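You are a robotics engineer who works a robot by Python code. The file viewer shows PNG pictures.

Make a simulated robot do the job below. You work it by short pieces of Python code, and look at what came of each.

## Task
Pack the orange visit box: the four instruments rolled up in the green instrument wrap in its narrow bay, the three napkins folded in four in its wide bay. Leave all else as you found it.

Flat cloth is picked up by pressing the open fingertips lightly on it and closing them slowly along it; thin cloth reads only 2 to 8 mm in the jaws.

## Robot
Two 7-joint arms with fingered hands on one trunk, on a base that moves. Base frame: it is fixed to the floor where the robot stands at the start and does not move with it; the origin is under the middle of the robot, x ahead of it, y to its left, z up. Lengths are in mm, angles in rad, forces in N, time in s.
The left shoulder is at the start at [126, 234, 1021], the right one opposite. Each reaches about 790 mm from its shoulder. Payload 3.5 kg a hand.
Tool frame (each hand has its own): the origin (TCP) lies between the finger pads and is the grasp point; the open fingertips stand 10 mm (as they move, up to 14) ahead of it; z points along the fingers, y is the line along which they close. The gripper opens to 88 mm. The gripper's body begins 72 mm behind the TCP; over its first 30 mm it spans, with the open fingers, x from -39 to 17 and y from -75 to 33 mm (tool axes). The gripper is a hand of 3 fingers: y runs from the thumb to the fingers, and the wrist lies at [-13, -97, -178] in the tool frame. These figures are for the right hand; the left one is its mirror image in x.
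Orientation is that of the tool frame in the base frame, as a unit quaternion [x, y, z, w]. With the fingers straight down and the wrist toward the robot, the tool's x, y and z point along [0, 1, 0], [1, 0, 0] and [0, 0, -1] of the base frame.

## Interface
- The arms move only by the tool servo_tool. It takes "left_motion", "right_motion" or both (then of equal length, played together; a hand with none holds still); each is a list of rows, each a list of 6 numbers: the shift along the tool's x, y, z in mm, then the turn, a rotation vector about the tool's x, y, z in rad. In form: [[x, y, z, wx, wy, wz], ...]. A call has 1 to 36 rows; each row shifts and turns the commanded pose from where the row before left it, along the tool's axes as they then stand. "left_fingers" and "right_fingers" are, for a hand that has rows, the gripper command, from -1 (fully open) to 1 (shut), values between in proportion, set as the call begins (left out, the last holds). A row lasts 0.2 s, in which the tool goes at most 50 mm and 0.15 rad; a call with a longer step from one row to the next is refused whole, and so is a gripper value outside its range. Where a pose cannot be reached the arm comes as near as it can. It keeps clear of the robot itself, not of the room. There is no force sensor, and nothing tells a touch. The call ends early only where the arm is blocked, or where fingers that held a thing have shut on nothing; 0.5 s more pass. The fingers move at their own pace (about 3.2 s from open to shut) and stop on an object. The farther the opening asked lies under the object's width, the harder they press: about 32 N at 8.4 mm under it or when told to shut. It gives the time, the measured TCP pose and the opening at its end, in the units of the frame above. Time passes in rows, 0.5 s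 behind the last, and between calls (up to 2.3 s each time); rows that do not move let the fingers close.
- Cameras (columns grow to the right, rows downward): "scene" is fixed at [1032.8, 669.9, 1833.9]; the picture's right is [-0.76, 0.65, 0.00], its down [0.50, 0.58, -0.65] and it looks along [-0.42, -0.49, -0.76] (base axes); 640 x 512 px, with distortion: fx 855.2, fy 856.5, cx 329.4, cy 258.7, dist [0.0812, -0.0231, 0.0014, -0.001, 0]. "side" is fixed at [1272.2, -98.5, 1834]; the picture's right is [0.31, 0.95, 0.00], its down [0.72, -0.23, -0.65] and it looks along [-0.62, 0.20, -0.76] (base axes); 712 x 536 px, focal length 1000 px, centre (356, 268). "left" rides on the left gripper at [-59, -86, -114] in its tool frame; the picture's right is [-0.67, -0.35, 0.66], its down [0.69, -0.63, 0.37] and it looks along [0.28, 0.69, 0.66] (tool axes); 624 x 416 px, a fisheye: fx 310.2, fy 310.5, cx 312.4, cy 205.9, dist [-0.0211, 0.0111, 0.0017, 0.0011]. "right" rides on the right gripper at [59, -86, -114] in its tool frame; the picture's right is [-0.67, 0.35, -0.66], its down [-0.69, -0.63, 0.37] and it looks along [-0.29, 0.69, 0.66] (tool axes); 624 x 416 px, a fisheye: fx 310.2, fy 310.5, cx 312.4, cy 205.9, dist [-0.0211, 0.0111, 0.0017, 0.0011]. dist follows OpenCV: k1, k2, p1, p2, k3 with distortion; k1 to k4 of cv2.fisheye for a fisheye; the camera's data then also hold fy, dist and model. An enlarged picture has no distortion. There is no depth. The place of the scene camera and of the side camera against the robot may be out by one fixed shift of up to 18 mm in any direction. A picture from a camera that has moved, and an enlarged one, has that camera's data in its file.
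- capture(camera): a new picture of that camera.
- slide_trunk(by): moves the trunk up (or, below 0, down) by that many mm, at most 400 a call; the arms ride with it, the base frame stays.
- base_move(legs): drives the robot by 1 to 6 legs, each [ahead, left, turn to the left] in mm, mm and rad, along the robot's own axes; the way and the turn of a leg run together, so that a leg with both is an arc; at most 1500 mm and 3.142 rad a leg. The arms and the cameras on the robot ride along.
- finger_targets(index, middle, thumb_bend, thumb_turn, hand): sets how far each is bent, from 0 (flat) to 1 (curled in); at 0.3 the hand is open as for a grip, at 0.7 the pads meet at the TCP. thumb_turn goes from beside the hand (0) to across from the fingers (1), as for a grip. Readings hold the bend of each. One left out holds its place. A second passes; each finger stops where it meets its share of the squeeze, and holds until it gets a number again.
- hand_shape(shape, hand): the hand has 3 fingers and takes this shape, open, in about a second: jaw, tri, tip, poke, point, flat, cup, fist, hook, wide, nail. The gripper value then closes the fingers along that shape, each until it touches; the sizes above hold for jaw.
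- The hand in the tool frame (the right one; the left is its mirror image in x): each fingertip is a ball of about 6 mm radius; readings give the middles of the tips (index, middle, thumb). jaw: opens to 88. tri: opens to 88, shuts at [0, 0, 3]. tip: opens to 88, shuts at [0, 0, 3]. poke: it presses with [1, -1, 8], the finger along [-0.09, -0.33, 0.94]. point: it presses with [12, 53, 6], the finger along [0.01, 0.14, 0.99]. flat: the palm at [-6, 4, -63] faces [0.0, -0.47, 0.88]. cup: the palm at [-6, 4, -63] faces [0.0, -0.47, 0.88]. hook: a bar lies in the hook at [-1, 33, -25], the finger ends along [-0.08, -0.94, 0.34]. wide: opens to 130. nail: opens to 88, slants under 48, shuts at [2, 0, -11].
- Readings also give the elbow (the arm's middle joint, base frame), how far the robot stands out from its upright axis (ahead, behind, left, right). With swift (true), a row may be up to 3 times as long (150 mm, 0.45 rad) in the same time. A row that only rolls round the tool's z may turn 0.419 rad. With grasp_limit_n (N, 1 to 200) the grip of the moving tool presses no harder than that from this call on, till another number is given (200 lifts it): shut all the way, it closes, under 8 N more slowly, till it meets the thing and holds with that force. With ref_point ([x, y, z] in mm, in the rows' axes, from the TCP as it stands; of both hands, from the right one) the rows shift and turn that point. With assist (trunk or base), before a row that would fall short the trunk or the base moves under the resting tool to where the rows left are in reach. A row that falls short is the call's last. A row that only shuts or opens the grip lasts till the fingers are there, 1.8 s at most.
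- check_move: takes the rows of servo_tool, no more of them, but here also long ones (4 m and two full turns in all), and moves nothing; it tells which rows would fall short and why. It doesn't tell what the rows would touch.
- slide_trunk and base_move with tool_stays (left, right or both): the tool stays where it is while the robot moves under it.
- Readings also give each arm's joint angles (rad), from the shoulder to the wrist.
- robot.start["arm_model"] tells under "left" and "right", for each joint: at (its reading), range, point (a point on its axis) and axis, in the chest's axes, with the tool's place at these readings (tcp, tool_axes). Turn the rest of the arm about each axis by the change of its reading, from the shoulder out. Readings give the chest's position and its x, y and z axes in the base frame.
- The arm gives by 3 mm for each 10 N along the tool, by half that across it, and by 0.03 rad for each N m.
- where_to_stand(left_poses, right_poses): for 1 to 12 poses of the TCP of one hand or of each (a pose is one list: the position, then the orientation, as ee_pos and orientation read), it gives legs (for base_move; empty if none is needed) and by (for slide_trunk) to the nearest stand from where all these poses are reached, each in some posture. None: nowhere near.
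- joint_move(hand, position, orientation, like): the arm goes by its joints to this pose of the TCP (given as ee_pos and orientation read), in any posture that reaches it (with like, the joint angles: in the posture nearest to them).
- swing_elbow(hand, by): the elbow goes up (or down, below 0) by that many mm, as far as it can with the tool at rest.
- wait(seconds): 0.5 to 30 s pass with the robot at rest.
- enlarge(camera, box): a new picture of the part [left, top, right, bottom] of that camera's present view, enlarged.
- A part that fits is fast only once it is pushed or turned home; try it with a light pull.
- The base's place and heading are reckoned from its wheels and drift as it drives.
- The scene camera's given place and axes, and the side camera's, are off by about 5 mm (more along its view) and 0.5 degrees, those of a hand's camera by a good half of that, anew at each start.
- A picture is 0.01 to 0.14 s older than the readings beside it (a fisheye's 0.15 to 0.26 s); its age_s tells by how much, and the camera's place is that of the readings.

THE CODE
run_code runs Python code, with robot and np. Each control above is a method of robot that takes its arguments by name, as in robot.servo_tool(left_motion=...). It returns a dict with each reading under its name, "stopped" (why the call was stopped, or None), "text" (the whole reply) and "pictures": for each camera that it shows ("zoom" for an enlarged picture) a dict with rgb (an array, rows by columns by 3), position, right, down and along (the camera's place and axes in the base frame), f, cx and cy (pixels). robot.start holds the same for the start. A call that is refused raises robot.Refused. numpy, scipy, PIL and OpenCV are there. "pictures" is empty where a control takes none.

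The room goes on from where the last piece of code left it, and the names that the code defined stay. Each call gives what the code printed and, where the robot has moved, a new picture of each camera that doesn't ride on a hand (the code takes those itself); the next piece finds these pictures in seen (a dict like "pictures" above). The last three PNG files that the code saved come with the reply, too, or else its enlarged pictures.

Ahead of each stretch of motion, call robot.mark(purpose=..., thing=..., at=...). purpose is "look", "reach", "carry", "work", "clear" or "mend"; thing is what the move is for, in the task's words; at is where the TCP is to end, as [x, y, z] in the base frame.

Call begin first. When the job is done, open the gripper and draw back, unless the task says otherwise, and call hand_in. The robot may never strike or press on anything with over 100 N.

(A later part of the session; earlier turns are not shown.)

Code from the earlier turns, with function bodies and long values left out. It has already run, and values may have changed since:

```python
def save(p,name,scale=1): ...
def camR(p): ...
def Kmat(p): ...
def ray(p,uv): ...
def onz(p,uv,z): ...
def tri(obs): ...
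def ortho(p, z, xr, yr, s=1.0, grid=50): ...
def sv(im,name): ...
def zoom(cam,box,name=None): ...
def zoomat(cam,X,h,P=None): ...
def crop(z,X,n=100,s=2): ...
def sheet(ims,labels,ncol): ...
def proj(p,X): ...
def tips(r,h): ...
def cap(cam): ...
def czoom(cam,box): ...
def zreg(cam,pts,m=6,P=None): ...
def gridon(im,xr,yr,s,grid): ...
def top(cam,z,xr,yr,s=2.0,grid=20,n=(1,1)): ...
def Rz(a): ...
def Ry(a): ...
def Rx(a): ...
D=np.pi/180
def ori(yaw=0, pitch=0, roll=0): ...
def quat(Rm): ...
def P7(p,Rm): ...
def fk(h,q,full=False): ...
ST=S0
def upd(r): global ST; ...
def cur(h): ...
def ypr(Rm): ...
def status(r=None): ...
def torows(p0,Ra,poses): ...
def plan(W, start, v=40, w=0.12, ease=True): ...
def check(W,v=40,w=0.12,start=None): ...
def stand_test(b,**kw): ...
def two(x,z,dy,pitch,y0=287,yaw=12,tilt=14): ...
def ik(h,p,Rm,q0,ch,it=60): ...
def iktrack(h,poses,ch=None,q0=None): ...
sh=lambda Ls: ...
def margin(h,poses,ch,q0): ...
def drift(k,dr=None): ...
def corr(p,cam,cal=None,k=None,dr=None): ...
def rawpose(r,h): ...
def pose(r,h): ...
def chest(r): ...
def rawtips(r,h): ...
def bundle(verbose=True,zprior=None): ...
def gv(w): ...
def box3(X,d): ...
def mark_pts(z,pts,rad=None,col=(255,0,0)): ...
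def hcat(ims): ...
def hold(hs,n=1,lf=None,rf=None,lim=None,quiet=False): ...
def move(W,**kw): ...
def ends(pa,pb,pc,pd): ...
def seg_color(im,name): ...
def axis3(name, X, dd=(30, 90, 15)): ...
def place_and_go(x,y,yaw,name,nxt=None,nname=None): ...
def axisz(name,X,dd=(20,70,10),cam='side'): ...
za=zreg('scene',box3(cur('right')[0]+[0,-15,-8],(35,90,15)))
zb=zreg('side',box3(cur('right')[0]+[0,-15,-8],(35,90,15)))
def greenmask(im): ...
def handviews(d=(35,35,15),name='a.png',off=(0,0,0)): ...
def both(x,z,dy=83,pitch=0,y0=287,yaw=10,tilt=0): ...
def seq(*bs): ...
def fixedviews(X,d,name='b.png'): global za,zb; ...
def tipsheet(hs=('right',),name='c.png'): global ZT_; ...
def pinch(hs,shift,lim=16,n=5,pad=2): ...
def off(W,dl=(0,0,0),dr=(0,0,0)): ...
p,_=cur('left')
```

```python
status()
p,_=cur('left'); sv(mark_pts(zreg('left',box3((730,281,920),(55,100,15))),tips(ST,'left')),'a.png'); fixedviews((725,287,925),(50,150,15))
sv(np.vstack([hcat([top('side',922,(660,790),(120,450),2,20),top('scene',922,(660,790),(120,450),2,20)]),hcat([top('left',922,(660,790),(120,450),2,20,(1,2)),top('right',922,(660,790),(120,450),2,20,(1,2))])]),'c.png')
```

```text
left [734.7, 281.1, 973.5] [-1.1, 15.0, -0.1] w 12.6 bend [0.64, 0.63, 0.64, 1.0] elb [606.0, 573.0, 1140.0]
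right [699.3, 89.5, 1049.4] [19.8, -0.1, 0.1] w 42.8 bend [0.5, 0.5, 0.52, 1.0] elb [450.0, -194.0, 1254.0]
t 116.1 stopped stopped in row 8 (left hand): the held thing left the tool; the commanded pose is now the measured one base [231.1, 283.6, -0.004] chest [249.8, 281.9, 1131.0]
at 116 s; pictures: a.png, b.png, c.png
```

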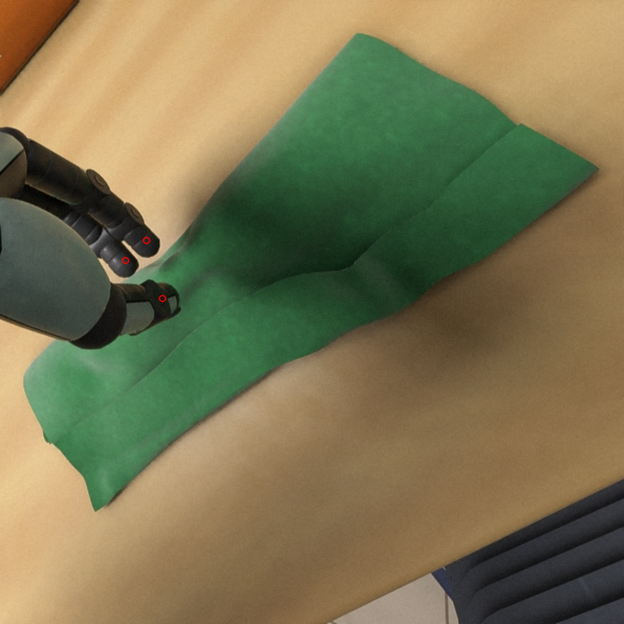

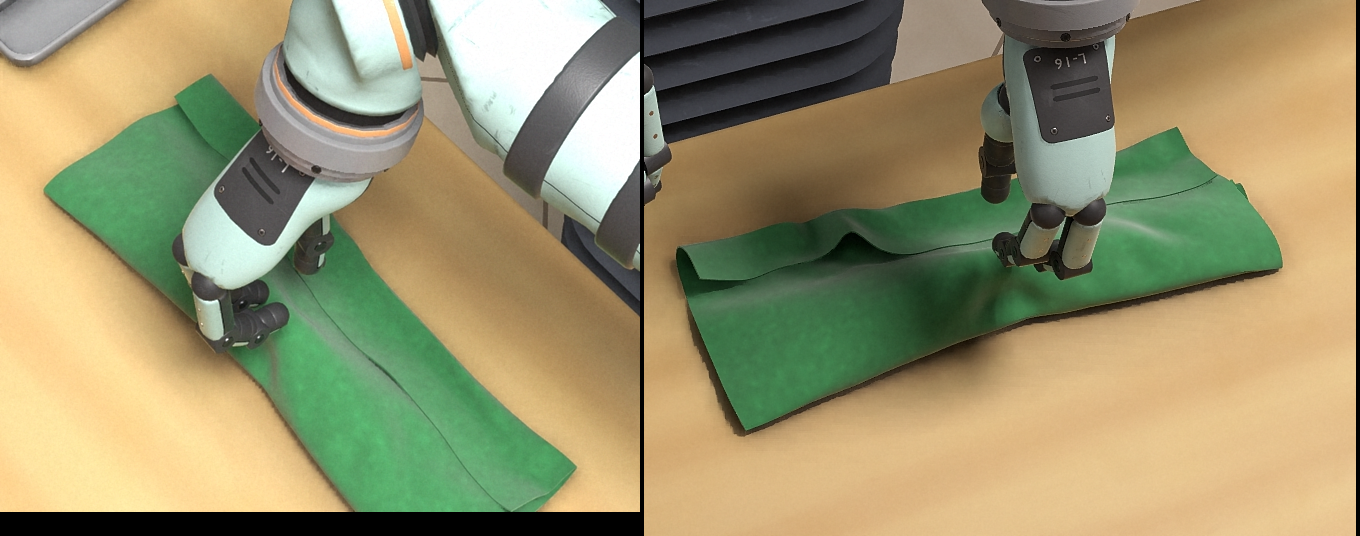

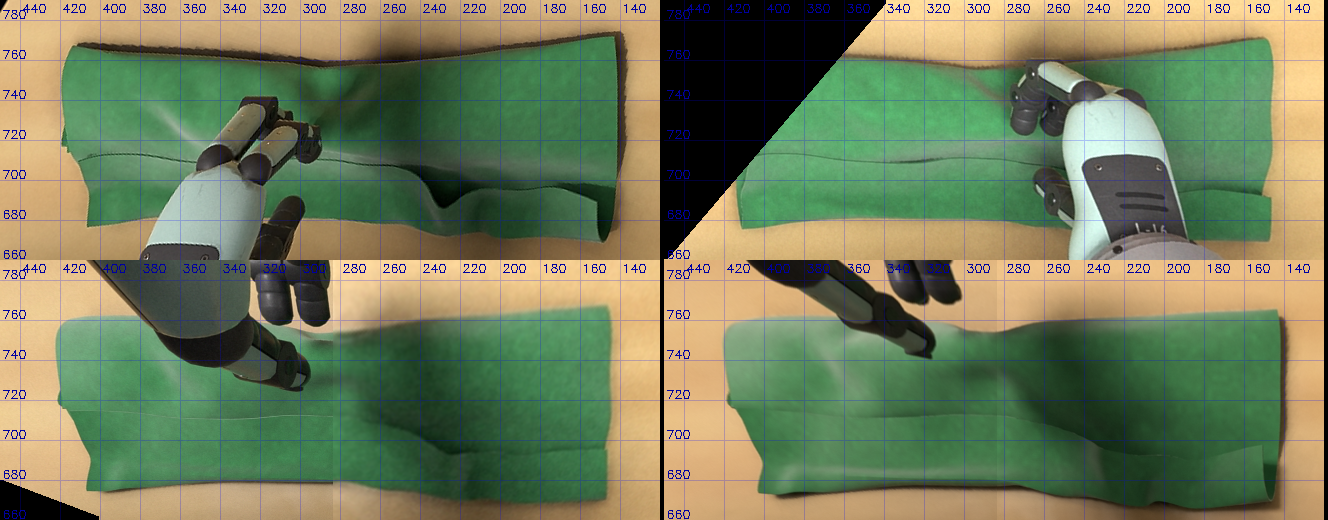

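```python
robot.mark(purpose='mend',thing='green instrument wrap',at=[738,281,921])
OL=ori(-1,11)
move(dict(left=[((738,281,950),OL),((738.5,281,930),OL)]),v=[7,10],lf=gv(43),lim=14)
move(dict(left=[((738.5,281,922.3),OL)]),v=4)
print(tips(ST,'left').round(1).tolist())
p,_=cur('left'); sv(mark_pts(zreg('left',box3(p,(45,45,15))),tips(ST,'left')),'a.png'); fixedviews((738,281,922),(40,50,10))
```

```text
left 7 rows -> [738.8, 281.1, 929.7] [-0.9, 11.0, -0.0] err [0.3, 0.1, -0.3] w 42.2 bend [0.5, 0.5, 0.51, 1.0] elb [603.0, 576.0, 1110.0]
["left joints allow a turn about the tool's z of: [2.443, -1.396]"]
left 2 rows -> [739.0, 281.2, 925.3] [-1.0, 10.5, -0.1] err [0.5, 0.2, 3.0] w 41.8 bend [0.51, 0.51, 0.51, 1.0] elb [603.0, 576.0, 1106.0]
["left joints allow a turn about the tool's z of: [2.618, -1.396]"]
[[764.8, 275.2, 917.8], [764.9, 290.3, 916.7], [711.2, 281.4, 926.6]]
at 119 s; pictures: scene, side, a.png, b.png
```

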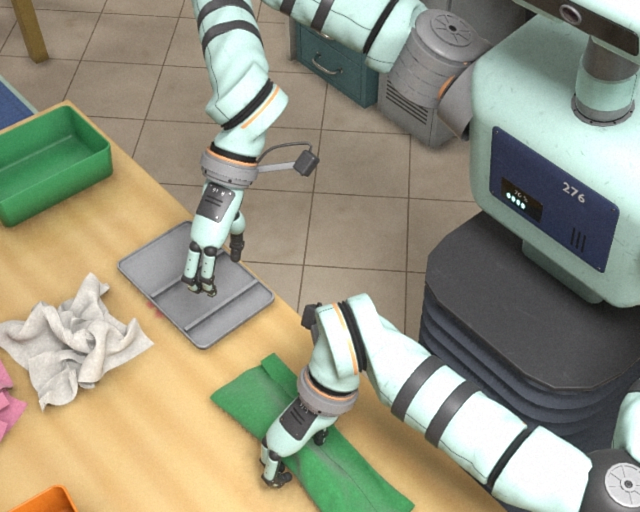

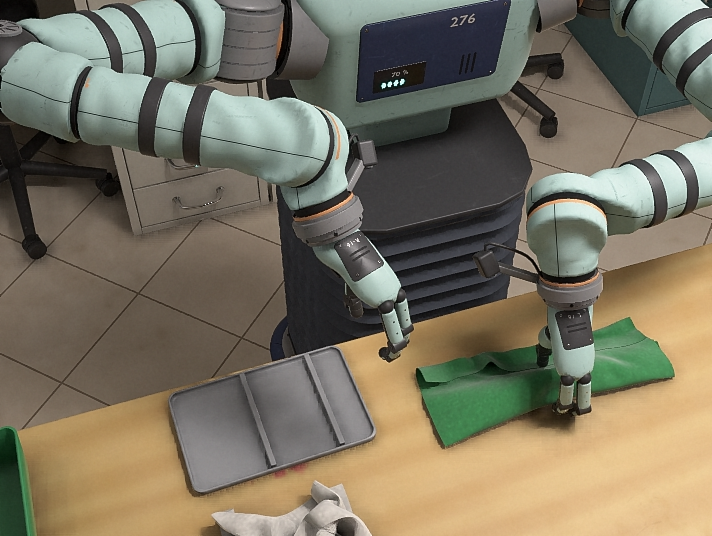

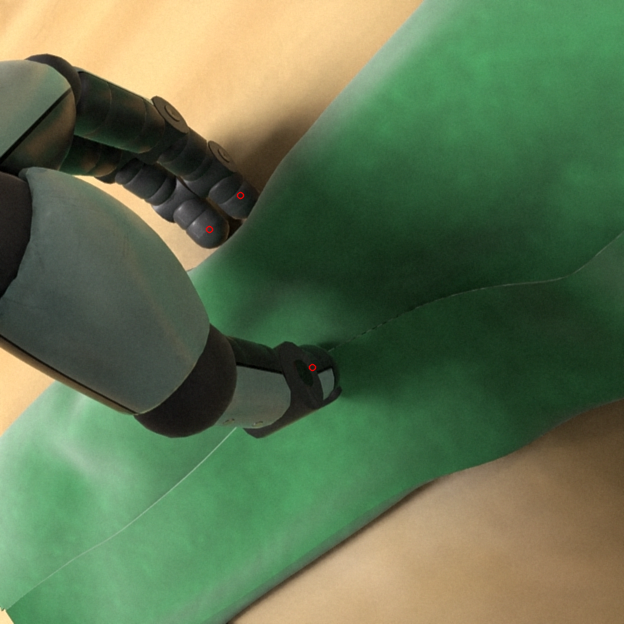

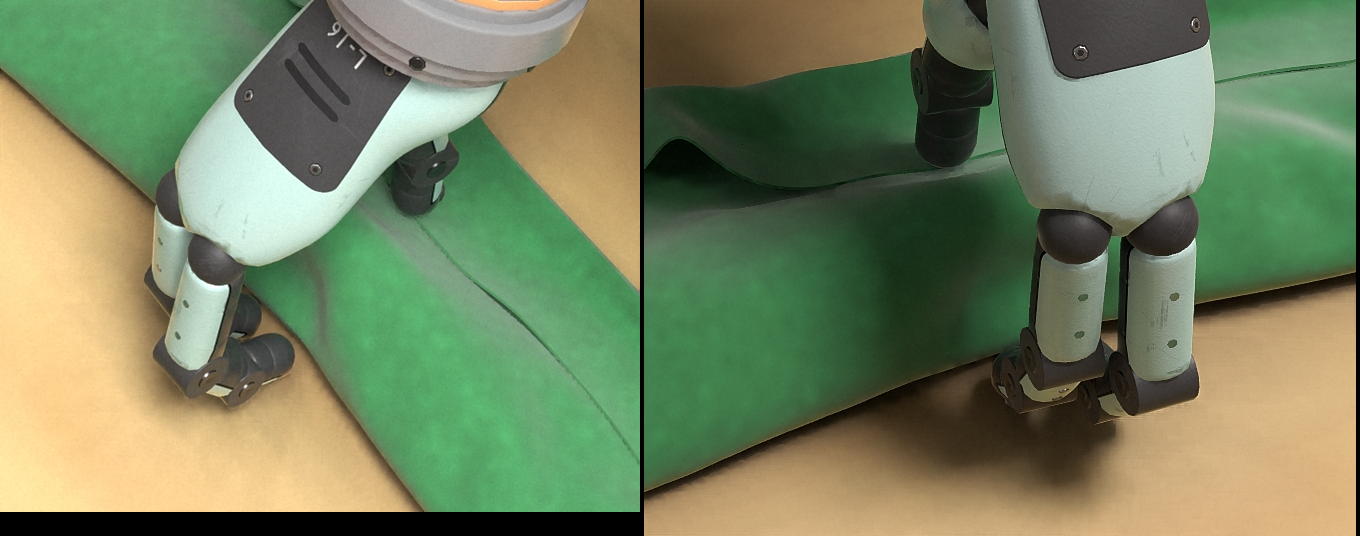

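```python
hold(['left'],1,lf=1,lim=14)
print(tips(ST,'left').round(1).tolist())
p,_=cur('left'); sv(mark_pts(zreg('left',box3(p,(45,45,15))),tips(ST,'left')),'a.png'); fixedviews((738,281,925),(50,140,10))
```

```text
left grip [738.1, 280.8, 928.0] w 12.2 bend [0.67, 0.67, 0.64, 1.0] tips [[-4.8, 10.3, 2.8], [9.0, 10.8, 2.9], [-0.6, -12.2, 2.2]] t 120.6 None
[[747.6, 275.8, 923.3], [748.3, 289.5, 923.1], [725.7, 280.4, 928.2]]
at 122 s; pictures: scene, side, a.png, b.png
```

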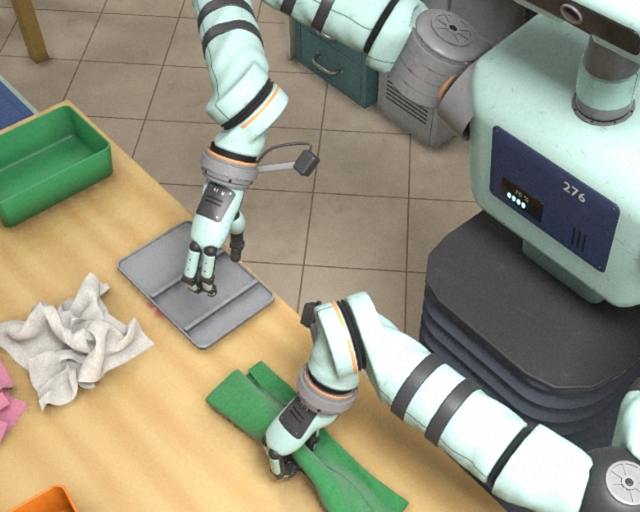

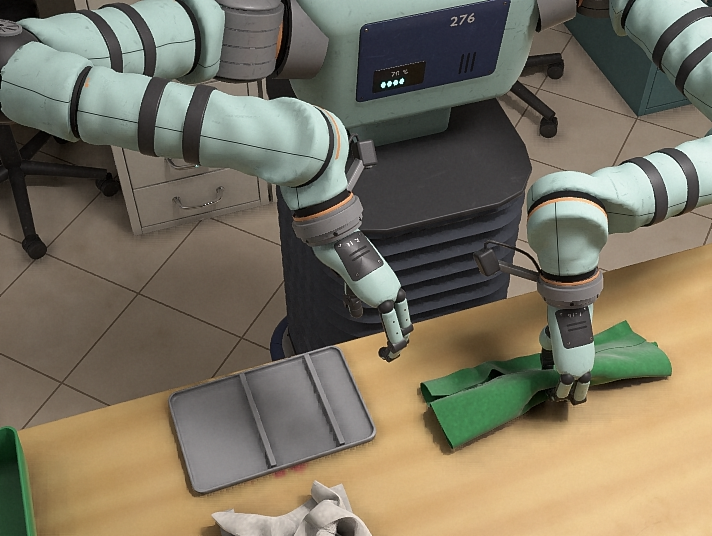

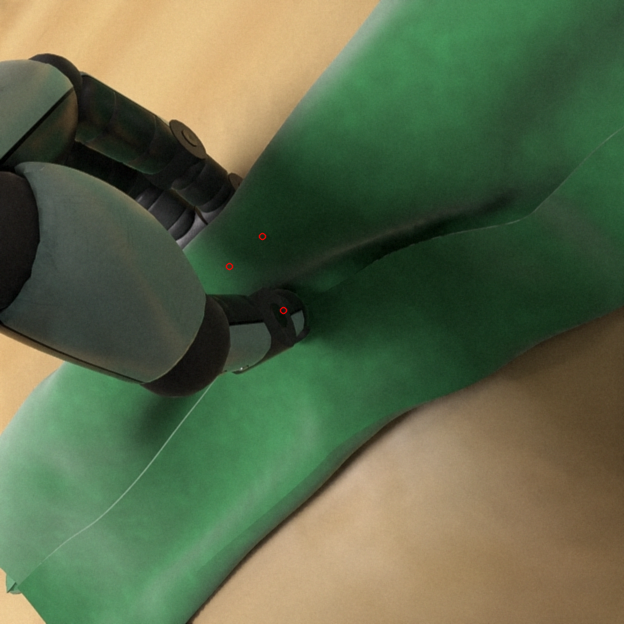

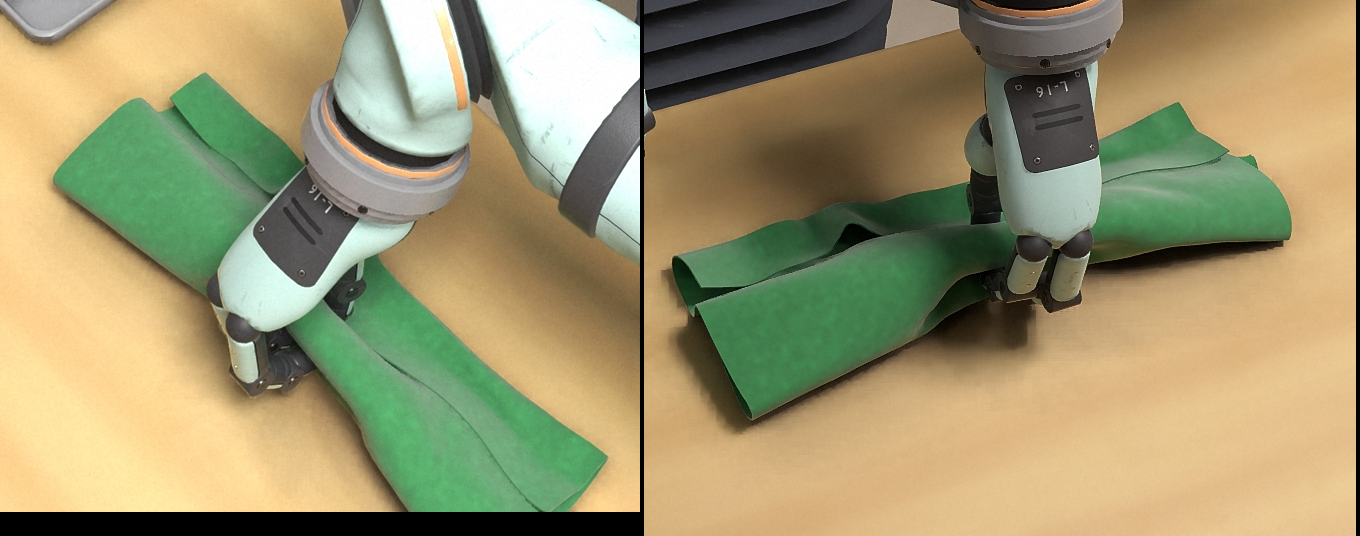

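```python
robot.mark(purpose='work',thing='green instrument wrap',at=[735,281,985])
move(dict(left=[((738,281,950),ori(-1,13))]),v=4,usecmd=True)
print(np.array(ST['left_fingertips']).tolist())
p,_=cur('left'); sv(mark_pts(zreg('left',box3(p+[-10,0,-15],(45,80,25))),tips(ST,'left')),'a.png'); fixedviews((735,281,940),(50,140,20))
```

```text
left 8 rows -> [738.1, 281.0, 950.8] [-1.1, 12.6, -0.0] err [0.1, -0.0, 0.8] w 6.5 bend [0.68, 0.7, 0.66, 1.0] elb [605.0, 575.0, 1125.0]
["left joints allow a turn about the tool's z of: [2.443, -1.396]"]
[[-4.5, 10.1, 1.9], [8.7, 4.9, 5.3], [-1.4, -11.1, 2.1]]
at 124 s; pictures: scene, side, a.png, b.png
```

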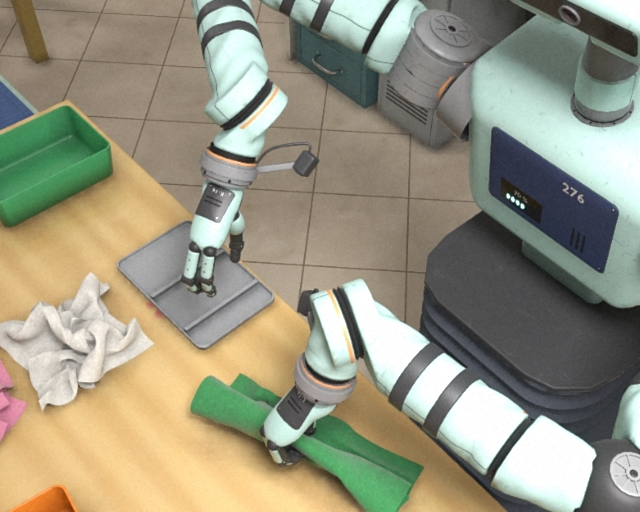

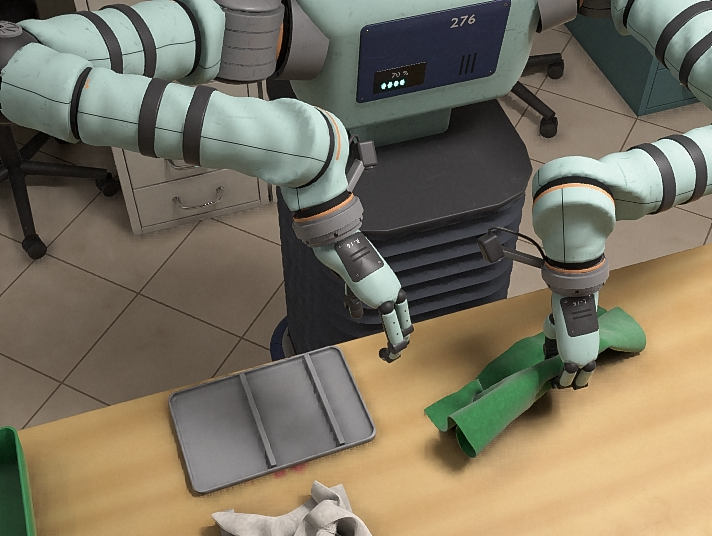

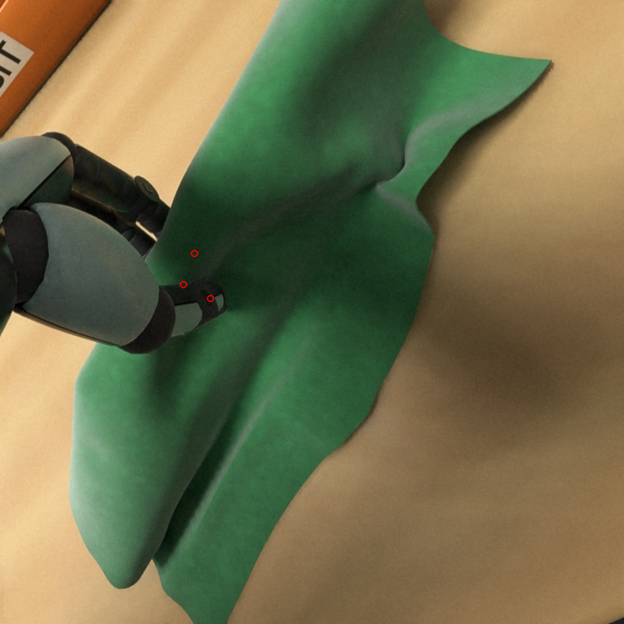

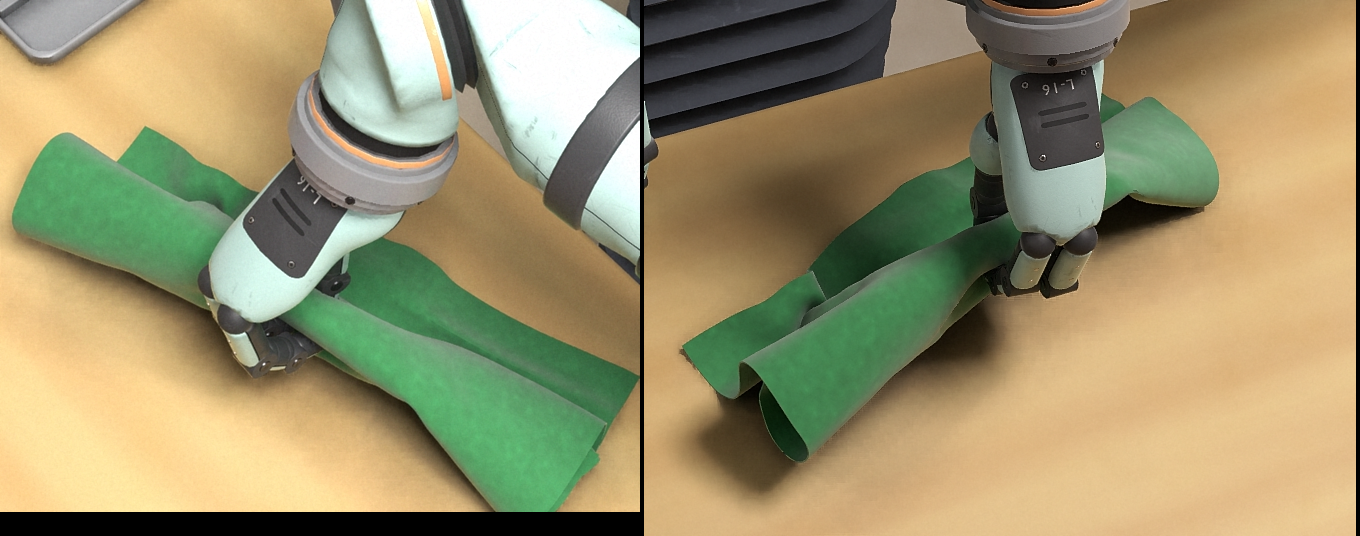

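```python
print('R end bottom-front',tri([(za,(15,228)),(zb,(806-644,461))]))
print('R end top',tri([(za,(62,133)),(zb,(748-644,361))]))
print('R tail corner',tri([(za,(146,127)),(zb,(682-644,348))]))
zl_=cap('left'); zr_=cap('right')
sv(hcat([zreg('scene',box3((705,380,930),(55,60,20)))['rgb'],zreg('side',box3((705,380,930),(55,60,20)))['rgb']]),'a.png')
sv(hcat([zreg('side',box3((760,170,945),(45,40,25)))['rgb'],zreg('right',box3((760,170,945),(55,60,25)))['rgb']]),'b.png')
sv(hcat([top('side',935,(640,820),(120,450),2,20),top('scene',935,(640,820),(120,450),2,20)]),'c.png')
```

```text
R end bottom-front (array([803.76, 161.73, 942.02]), [0.6, 0.6])
R end top (array([765.83, 149.19, 967.13]), [0.4, 0.4])
R tail corner (array([717.91, 139.55, 911.81]), [0.3, 0.3])
at 124 s; pictures: a.png, b.png, c.png
```

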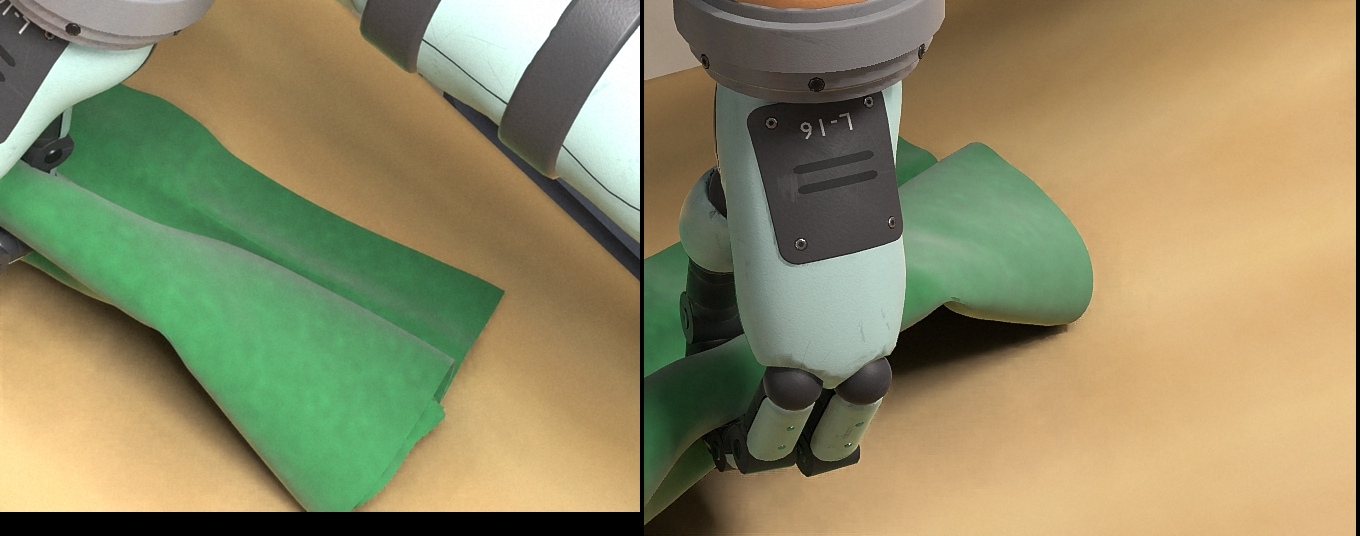

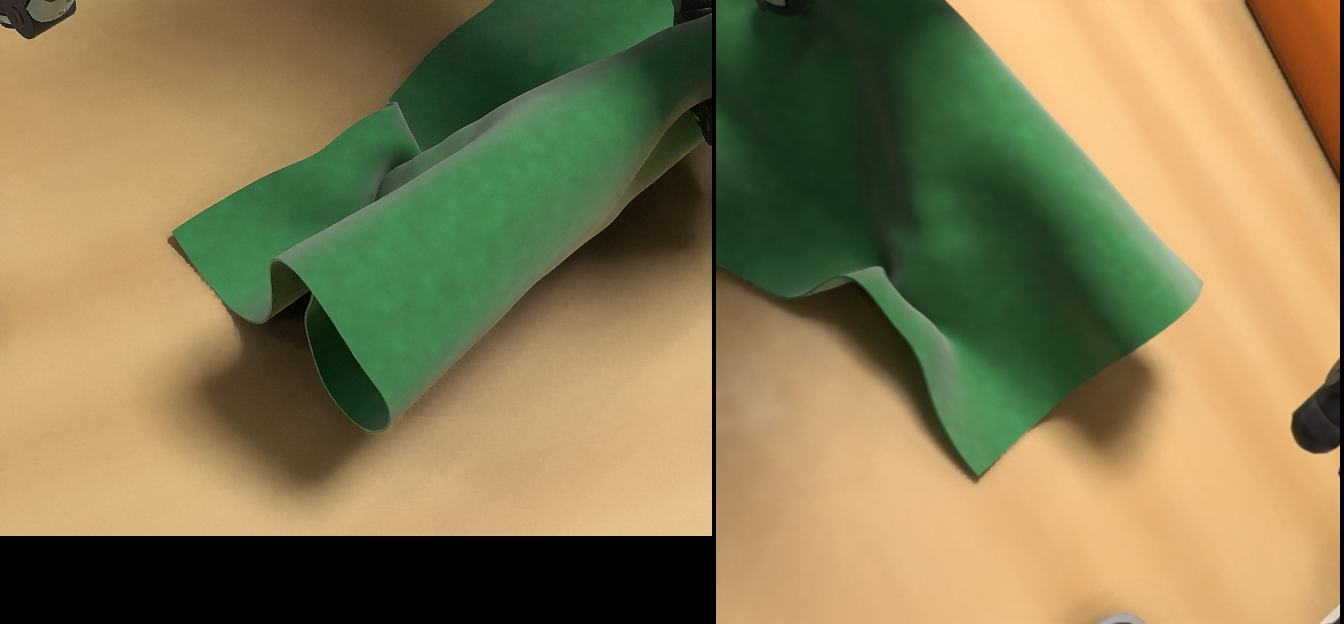

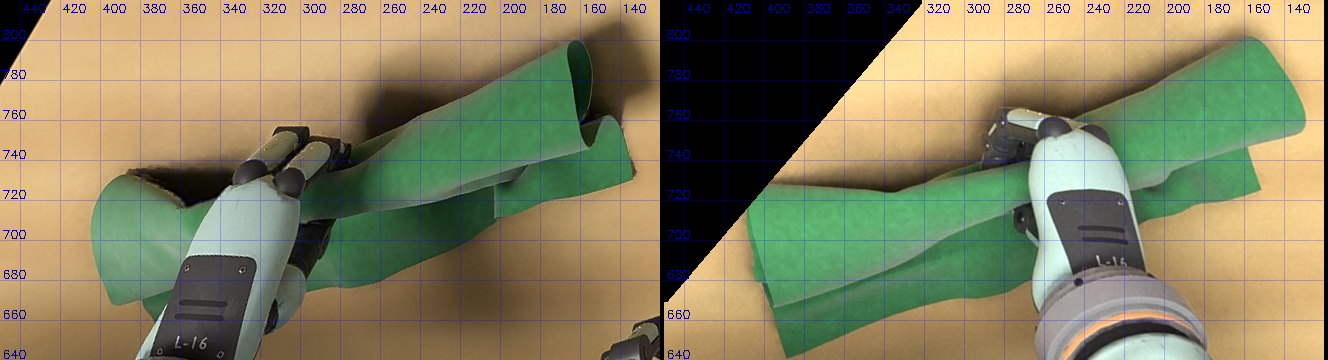

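```python
p,A=cur('left'); A0=Rx(4*D)@Rz(-17*D)@A
move(dict(left=[((750,281,980),Rz(-9*D)@Rx(2*D)@A),((768,281,1002),Ry(5*D)@A0)]),v=9)
print(np.array(ST['left_fingertips']).tolist())
p,_=cur('left'); sv(mark_pts(zreg('left',box3(p+[-10,0,-35],(35,130,40))),tips(ST,'left')),'a.png'); fixedviews((760,281,975),(35,145,45))
sv(zreg('right',box3((760,220,965),(40,90,50)))['rgb'],'c.png')
```

```text
left 8 rows -> [768.2, 280.8, 1001.5] [-17.7, 19.1, 2.1] err [0.2, -0.2, -0.5] w 5.8 bend [0.69, 0.7, 0.67, 1.0] elb [609.0, 553.0, 1147.0]
["left joints allow a turn about the tool's z of: [1.745, -1.396]"]
[[-5.0, 9.4, 2.2], [8.6, 4.5, 3.5], [-1.6, -7.6, 1.2]]
at 127 s; pictures: scene, side, a.png, b.png, c.png
```

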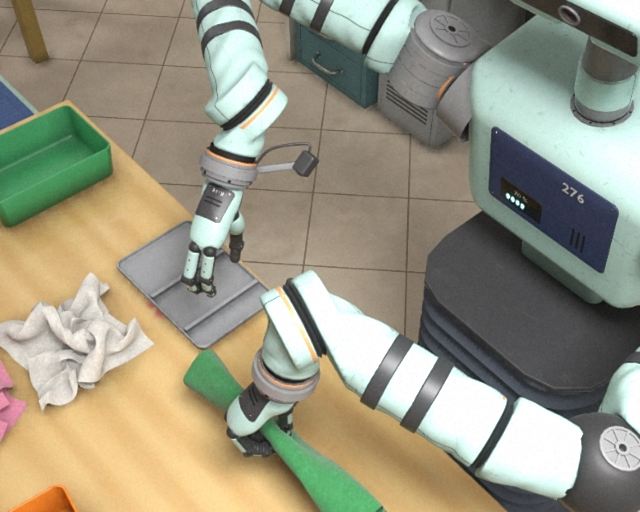

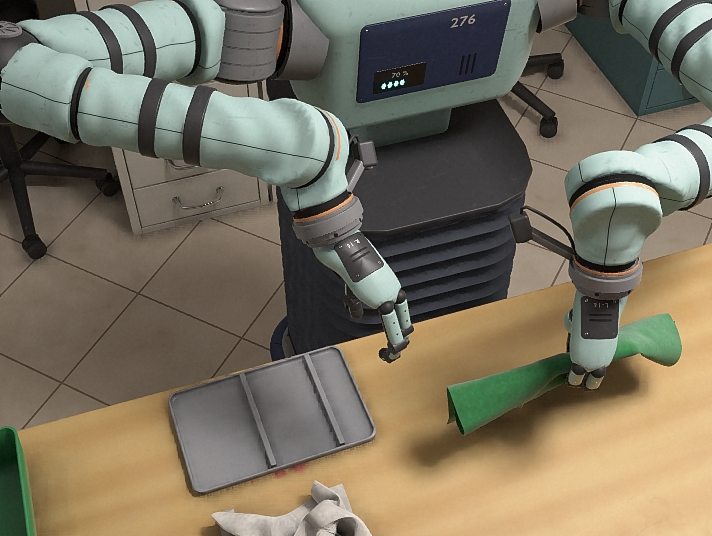

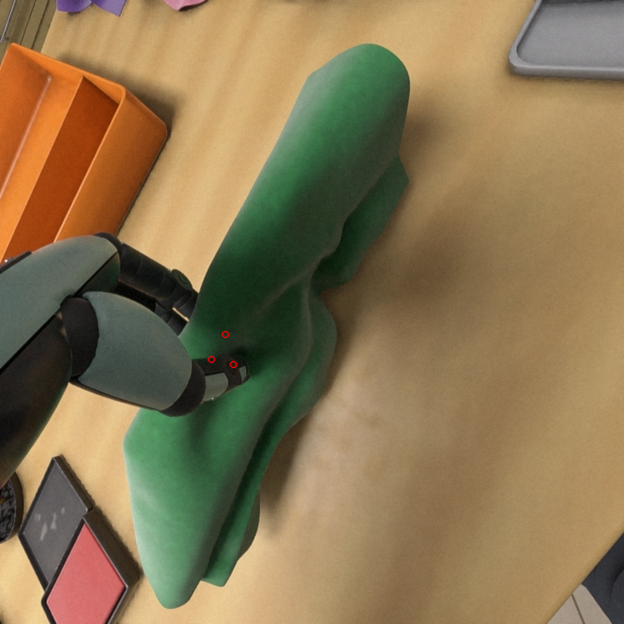

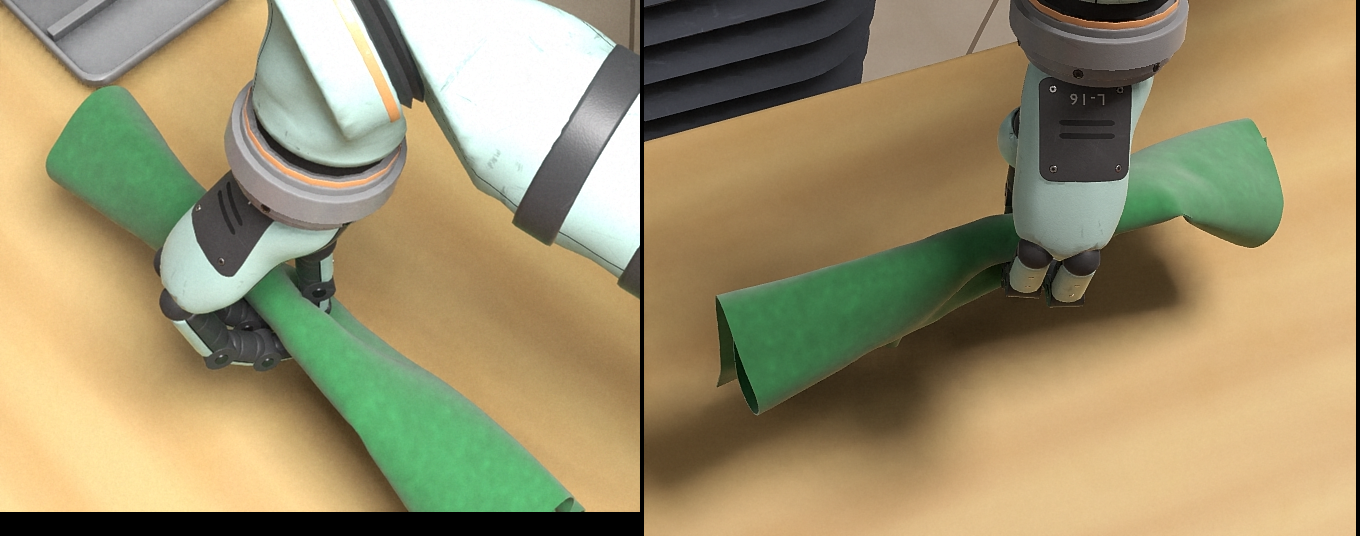

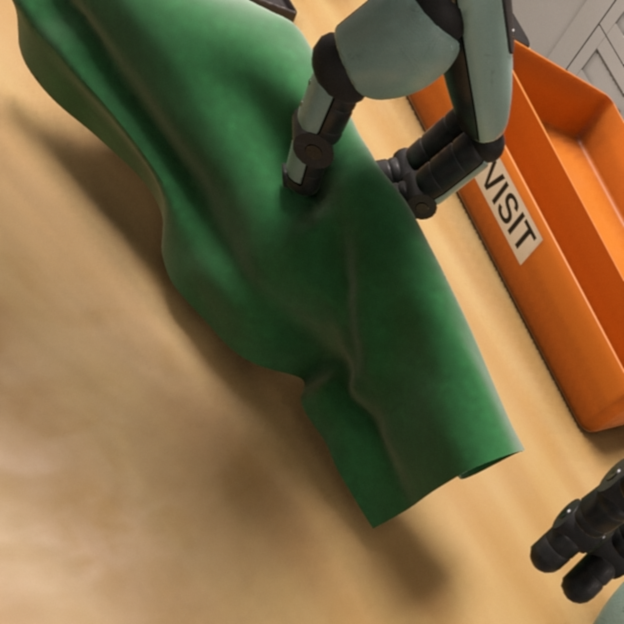

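```python
zc=zreg('right',box3((760,220,965),(40,90,50))); zd=zreg('left',box3(p+[-10,0,-35],(35,130,40)))
print('tail R corner',tri([(zb,(718-644,387)),(zc,(374,526)),(zd,(409,180))]))
print('tail kink',tri([(zb,(897-644,348)),(zc,(302,397))]))
print('R end front',tri([(za,(47,168)),(zb,(758-644,414)),(zc,(522,451))]))
print('R end top',tri([(za,(110,86)),(zb,(718-644,297))]))
print('tail L',tri([(zc,(22,55)),(zd,(250,548))]))
sv(hcat([top('side',1000,(700,840),(120,450),2,20),top('scene',1000,(700,840),(120,450),2,20)]),'c.png')
```

```text
tail R corner (array([750.  , 153.83, 926.14]), [0.4, 0.4, 0.7])
tail kink (array([755.99, 232.42, 923.94]), [4.7, 4.7])
R end front (array([800.63, 147.91, 988.41]), [2.2, 1.7, 1.2])
R end top (array([ 759.25,  145.22, 1011.27]), [0.7, 0.7])
tail L (array([717.98, 394.05, 936.38]), [0.3, 0.3])
at 127 s; pictures: c.png
```

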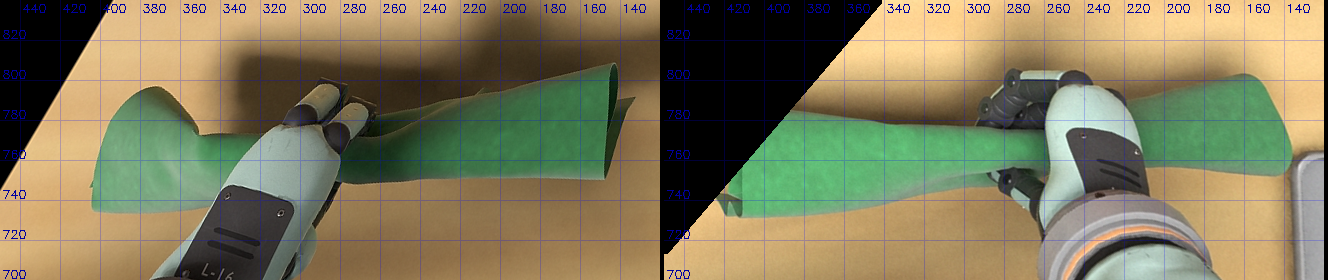

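```python
robot.mark(purpose='work',thing='green instrument wrap',at=[700,281,947])
p,A=cur('left'); A1=Rz(-3*D)@A
move(dict(left=[((796,281,992),A1),((760,281,973),A1),((695,281,949),A1)]),v=13)
print(np.array(ST['left_fingertips']).tolist())
p,_=cur('left'); sv(mark_pts(zreg('left',box3(p+[0,0,-15],(45,130,25))),tips(ST,'left')),'a.png'); fixedviews((705,281,935),(50,145,25))
sv(zreg('right',box3((705,220,935),(55,90,25)))['rgb'],'c.png')
```

```text
left 12 rows -> [695.1, 281.1, 948.7] [-20.5, 19.0, 2.1] err [0.1, 0.1, -0.3] w 5.8 bend [0.69, 0.7, 0.67, 1.0] elb [603.0, 581.0, 1117.0]
["left joints allow a turn about the tool's z of: [1.92, -1.571]"]
[[-5.0, 9.4, 2.2], [8.6, 4.5, 3.5], [-1.6, -7.6, 1.2]]
at 130 s; pictures: scene, side, a.png, b.png, c.png
```

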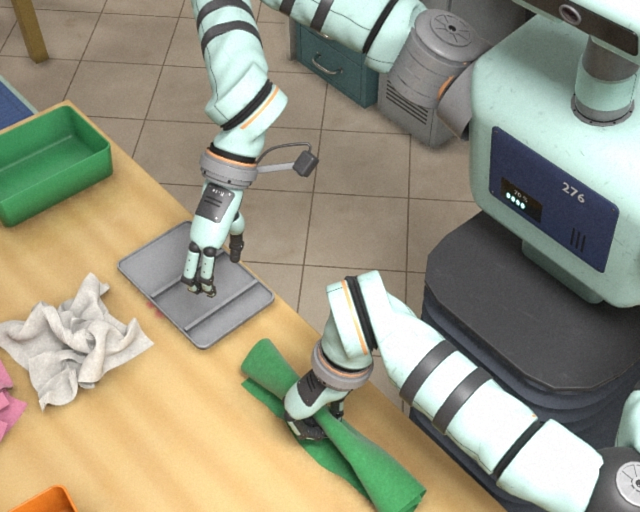

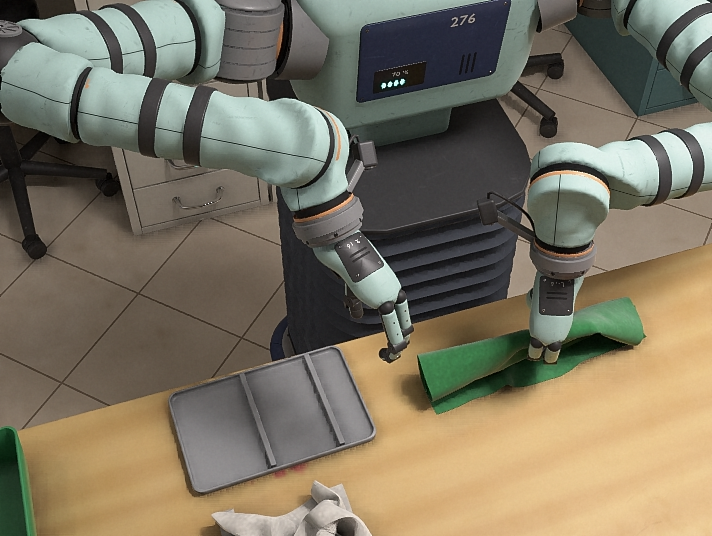

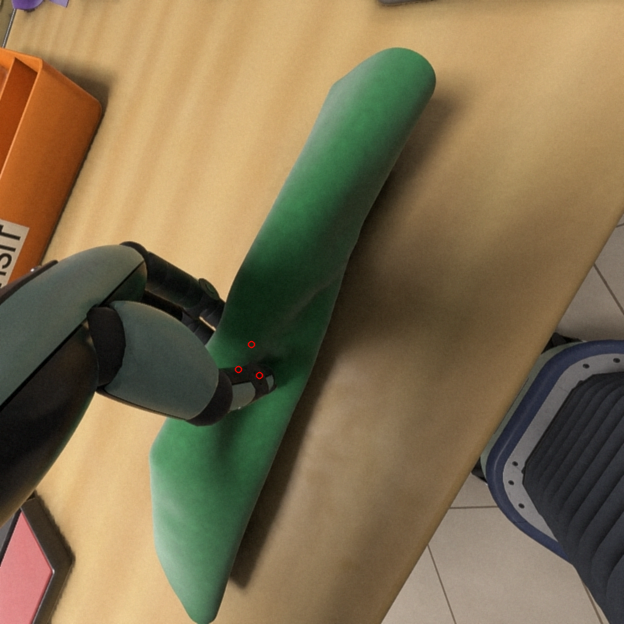

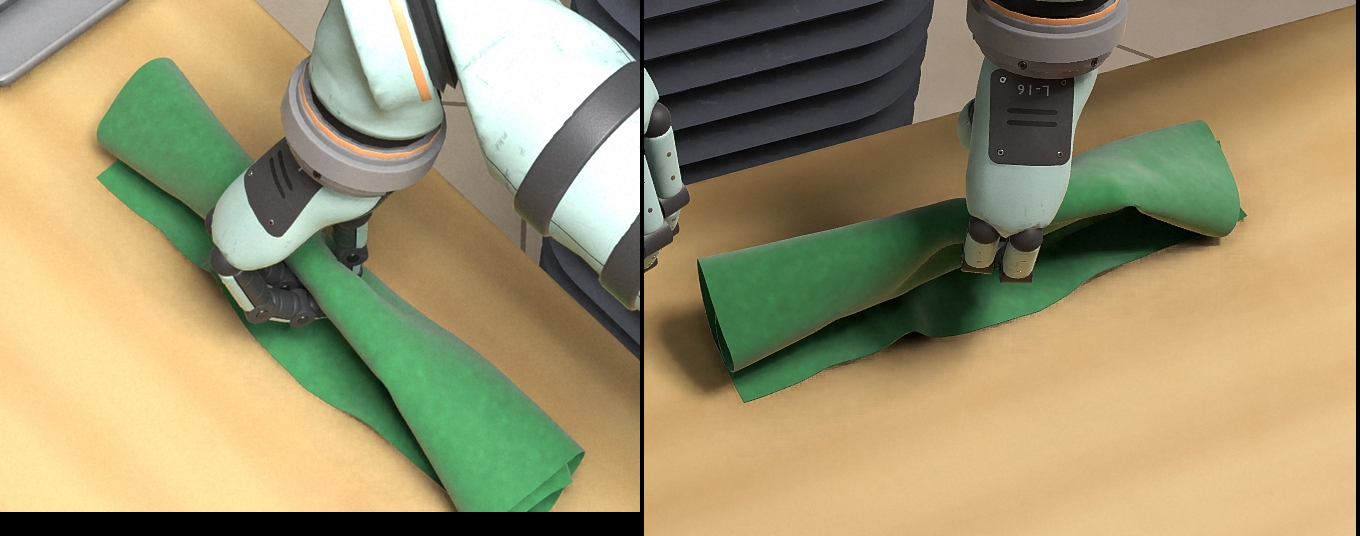

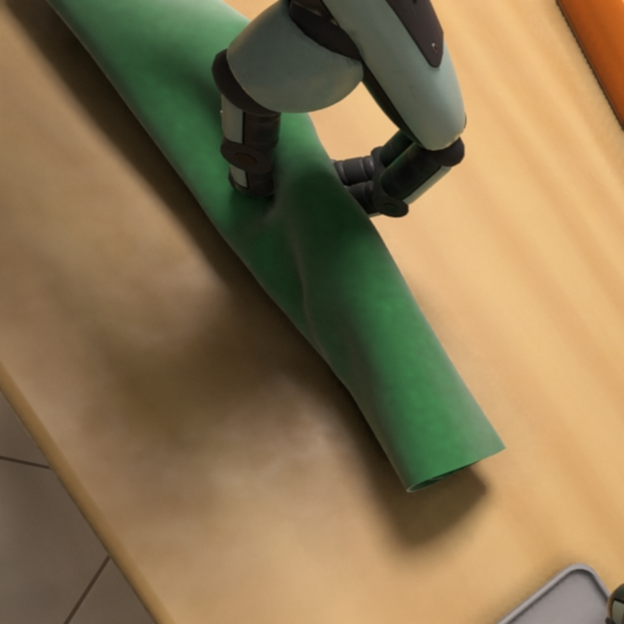

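```python
robot.mark(purpose='work',thing='green instrument wrap',at=[712,281,933])
move(dict(left=[((695,281,940),Ry(4*D)@A1),((712,281,933),Ry(18*D)@A1)]),v=5,w=0.07)
fixedviews((710,281,930),(50,145,20),name='c.png')
robot.mark(purpose='clear',thing='green instrument wrap',at=[727,281,970])
move(dict(left=[((728,281,932),ori(-12,14))]),v=3,w=0.06,lf=gv(44),ease=False)
move(dict(left=[((728,281,950),ori(-8,8)),((722,281,972),ori(-4,2))]),v=12,lf=gv(54))
p,_=cur('left'); sv(mark_pts(zreg('left',box3((712,281,925),(45,135,15))),tips(ST,'left')),'a.png'); fixedviews((710,281,930),(50,145,20))
```

```text
left 7 rows -> [712.0, 281.2, 932.6] [-24.3, 35.8, -5.5] err [0.0, 0.2, -0.4] w 5.8 bend [0.7, 0.7, 0.67, 1.0] elb [606.0, 555.0, 1108.0]
["left joints allow a turn about the tool's z of: [1.571, -1.222]"]
left 8 rows -> [728.3, 280.7, 932.3] [-11.9, 13.7, -0.1] err [0.3, -0.3, 0.3] w 43.5 bend [0.5, 0.5, 0.5, 1.0] elb [601.0, 583.0, 1102.0]
["left joints allow a turn about the tool's z of: [2.269, -1.571]"]
left 5 rows -> [721.8, 281.5, 972.4] [-4.1, 2.3, 0.1] err [-0.2, 0.5, 0.4] w 52.0 bend [0.46, 0.46, 0.47, 1.0] elb [602.0, 588.0, 1135.0]
["left joints allow a turn about the tool's z of: [2.618, -1.222]"]
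at 135 s; pictures: scene, side, c.png, a.png, b.png
```

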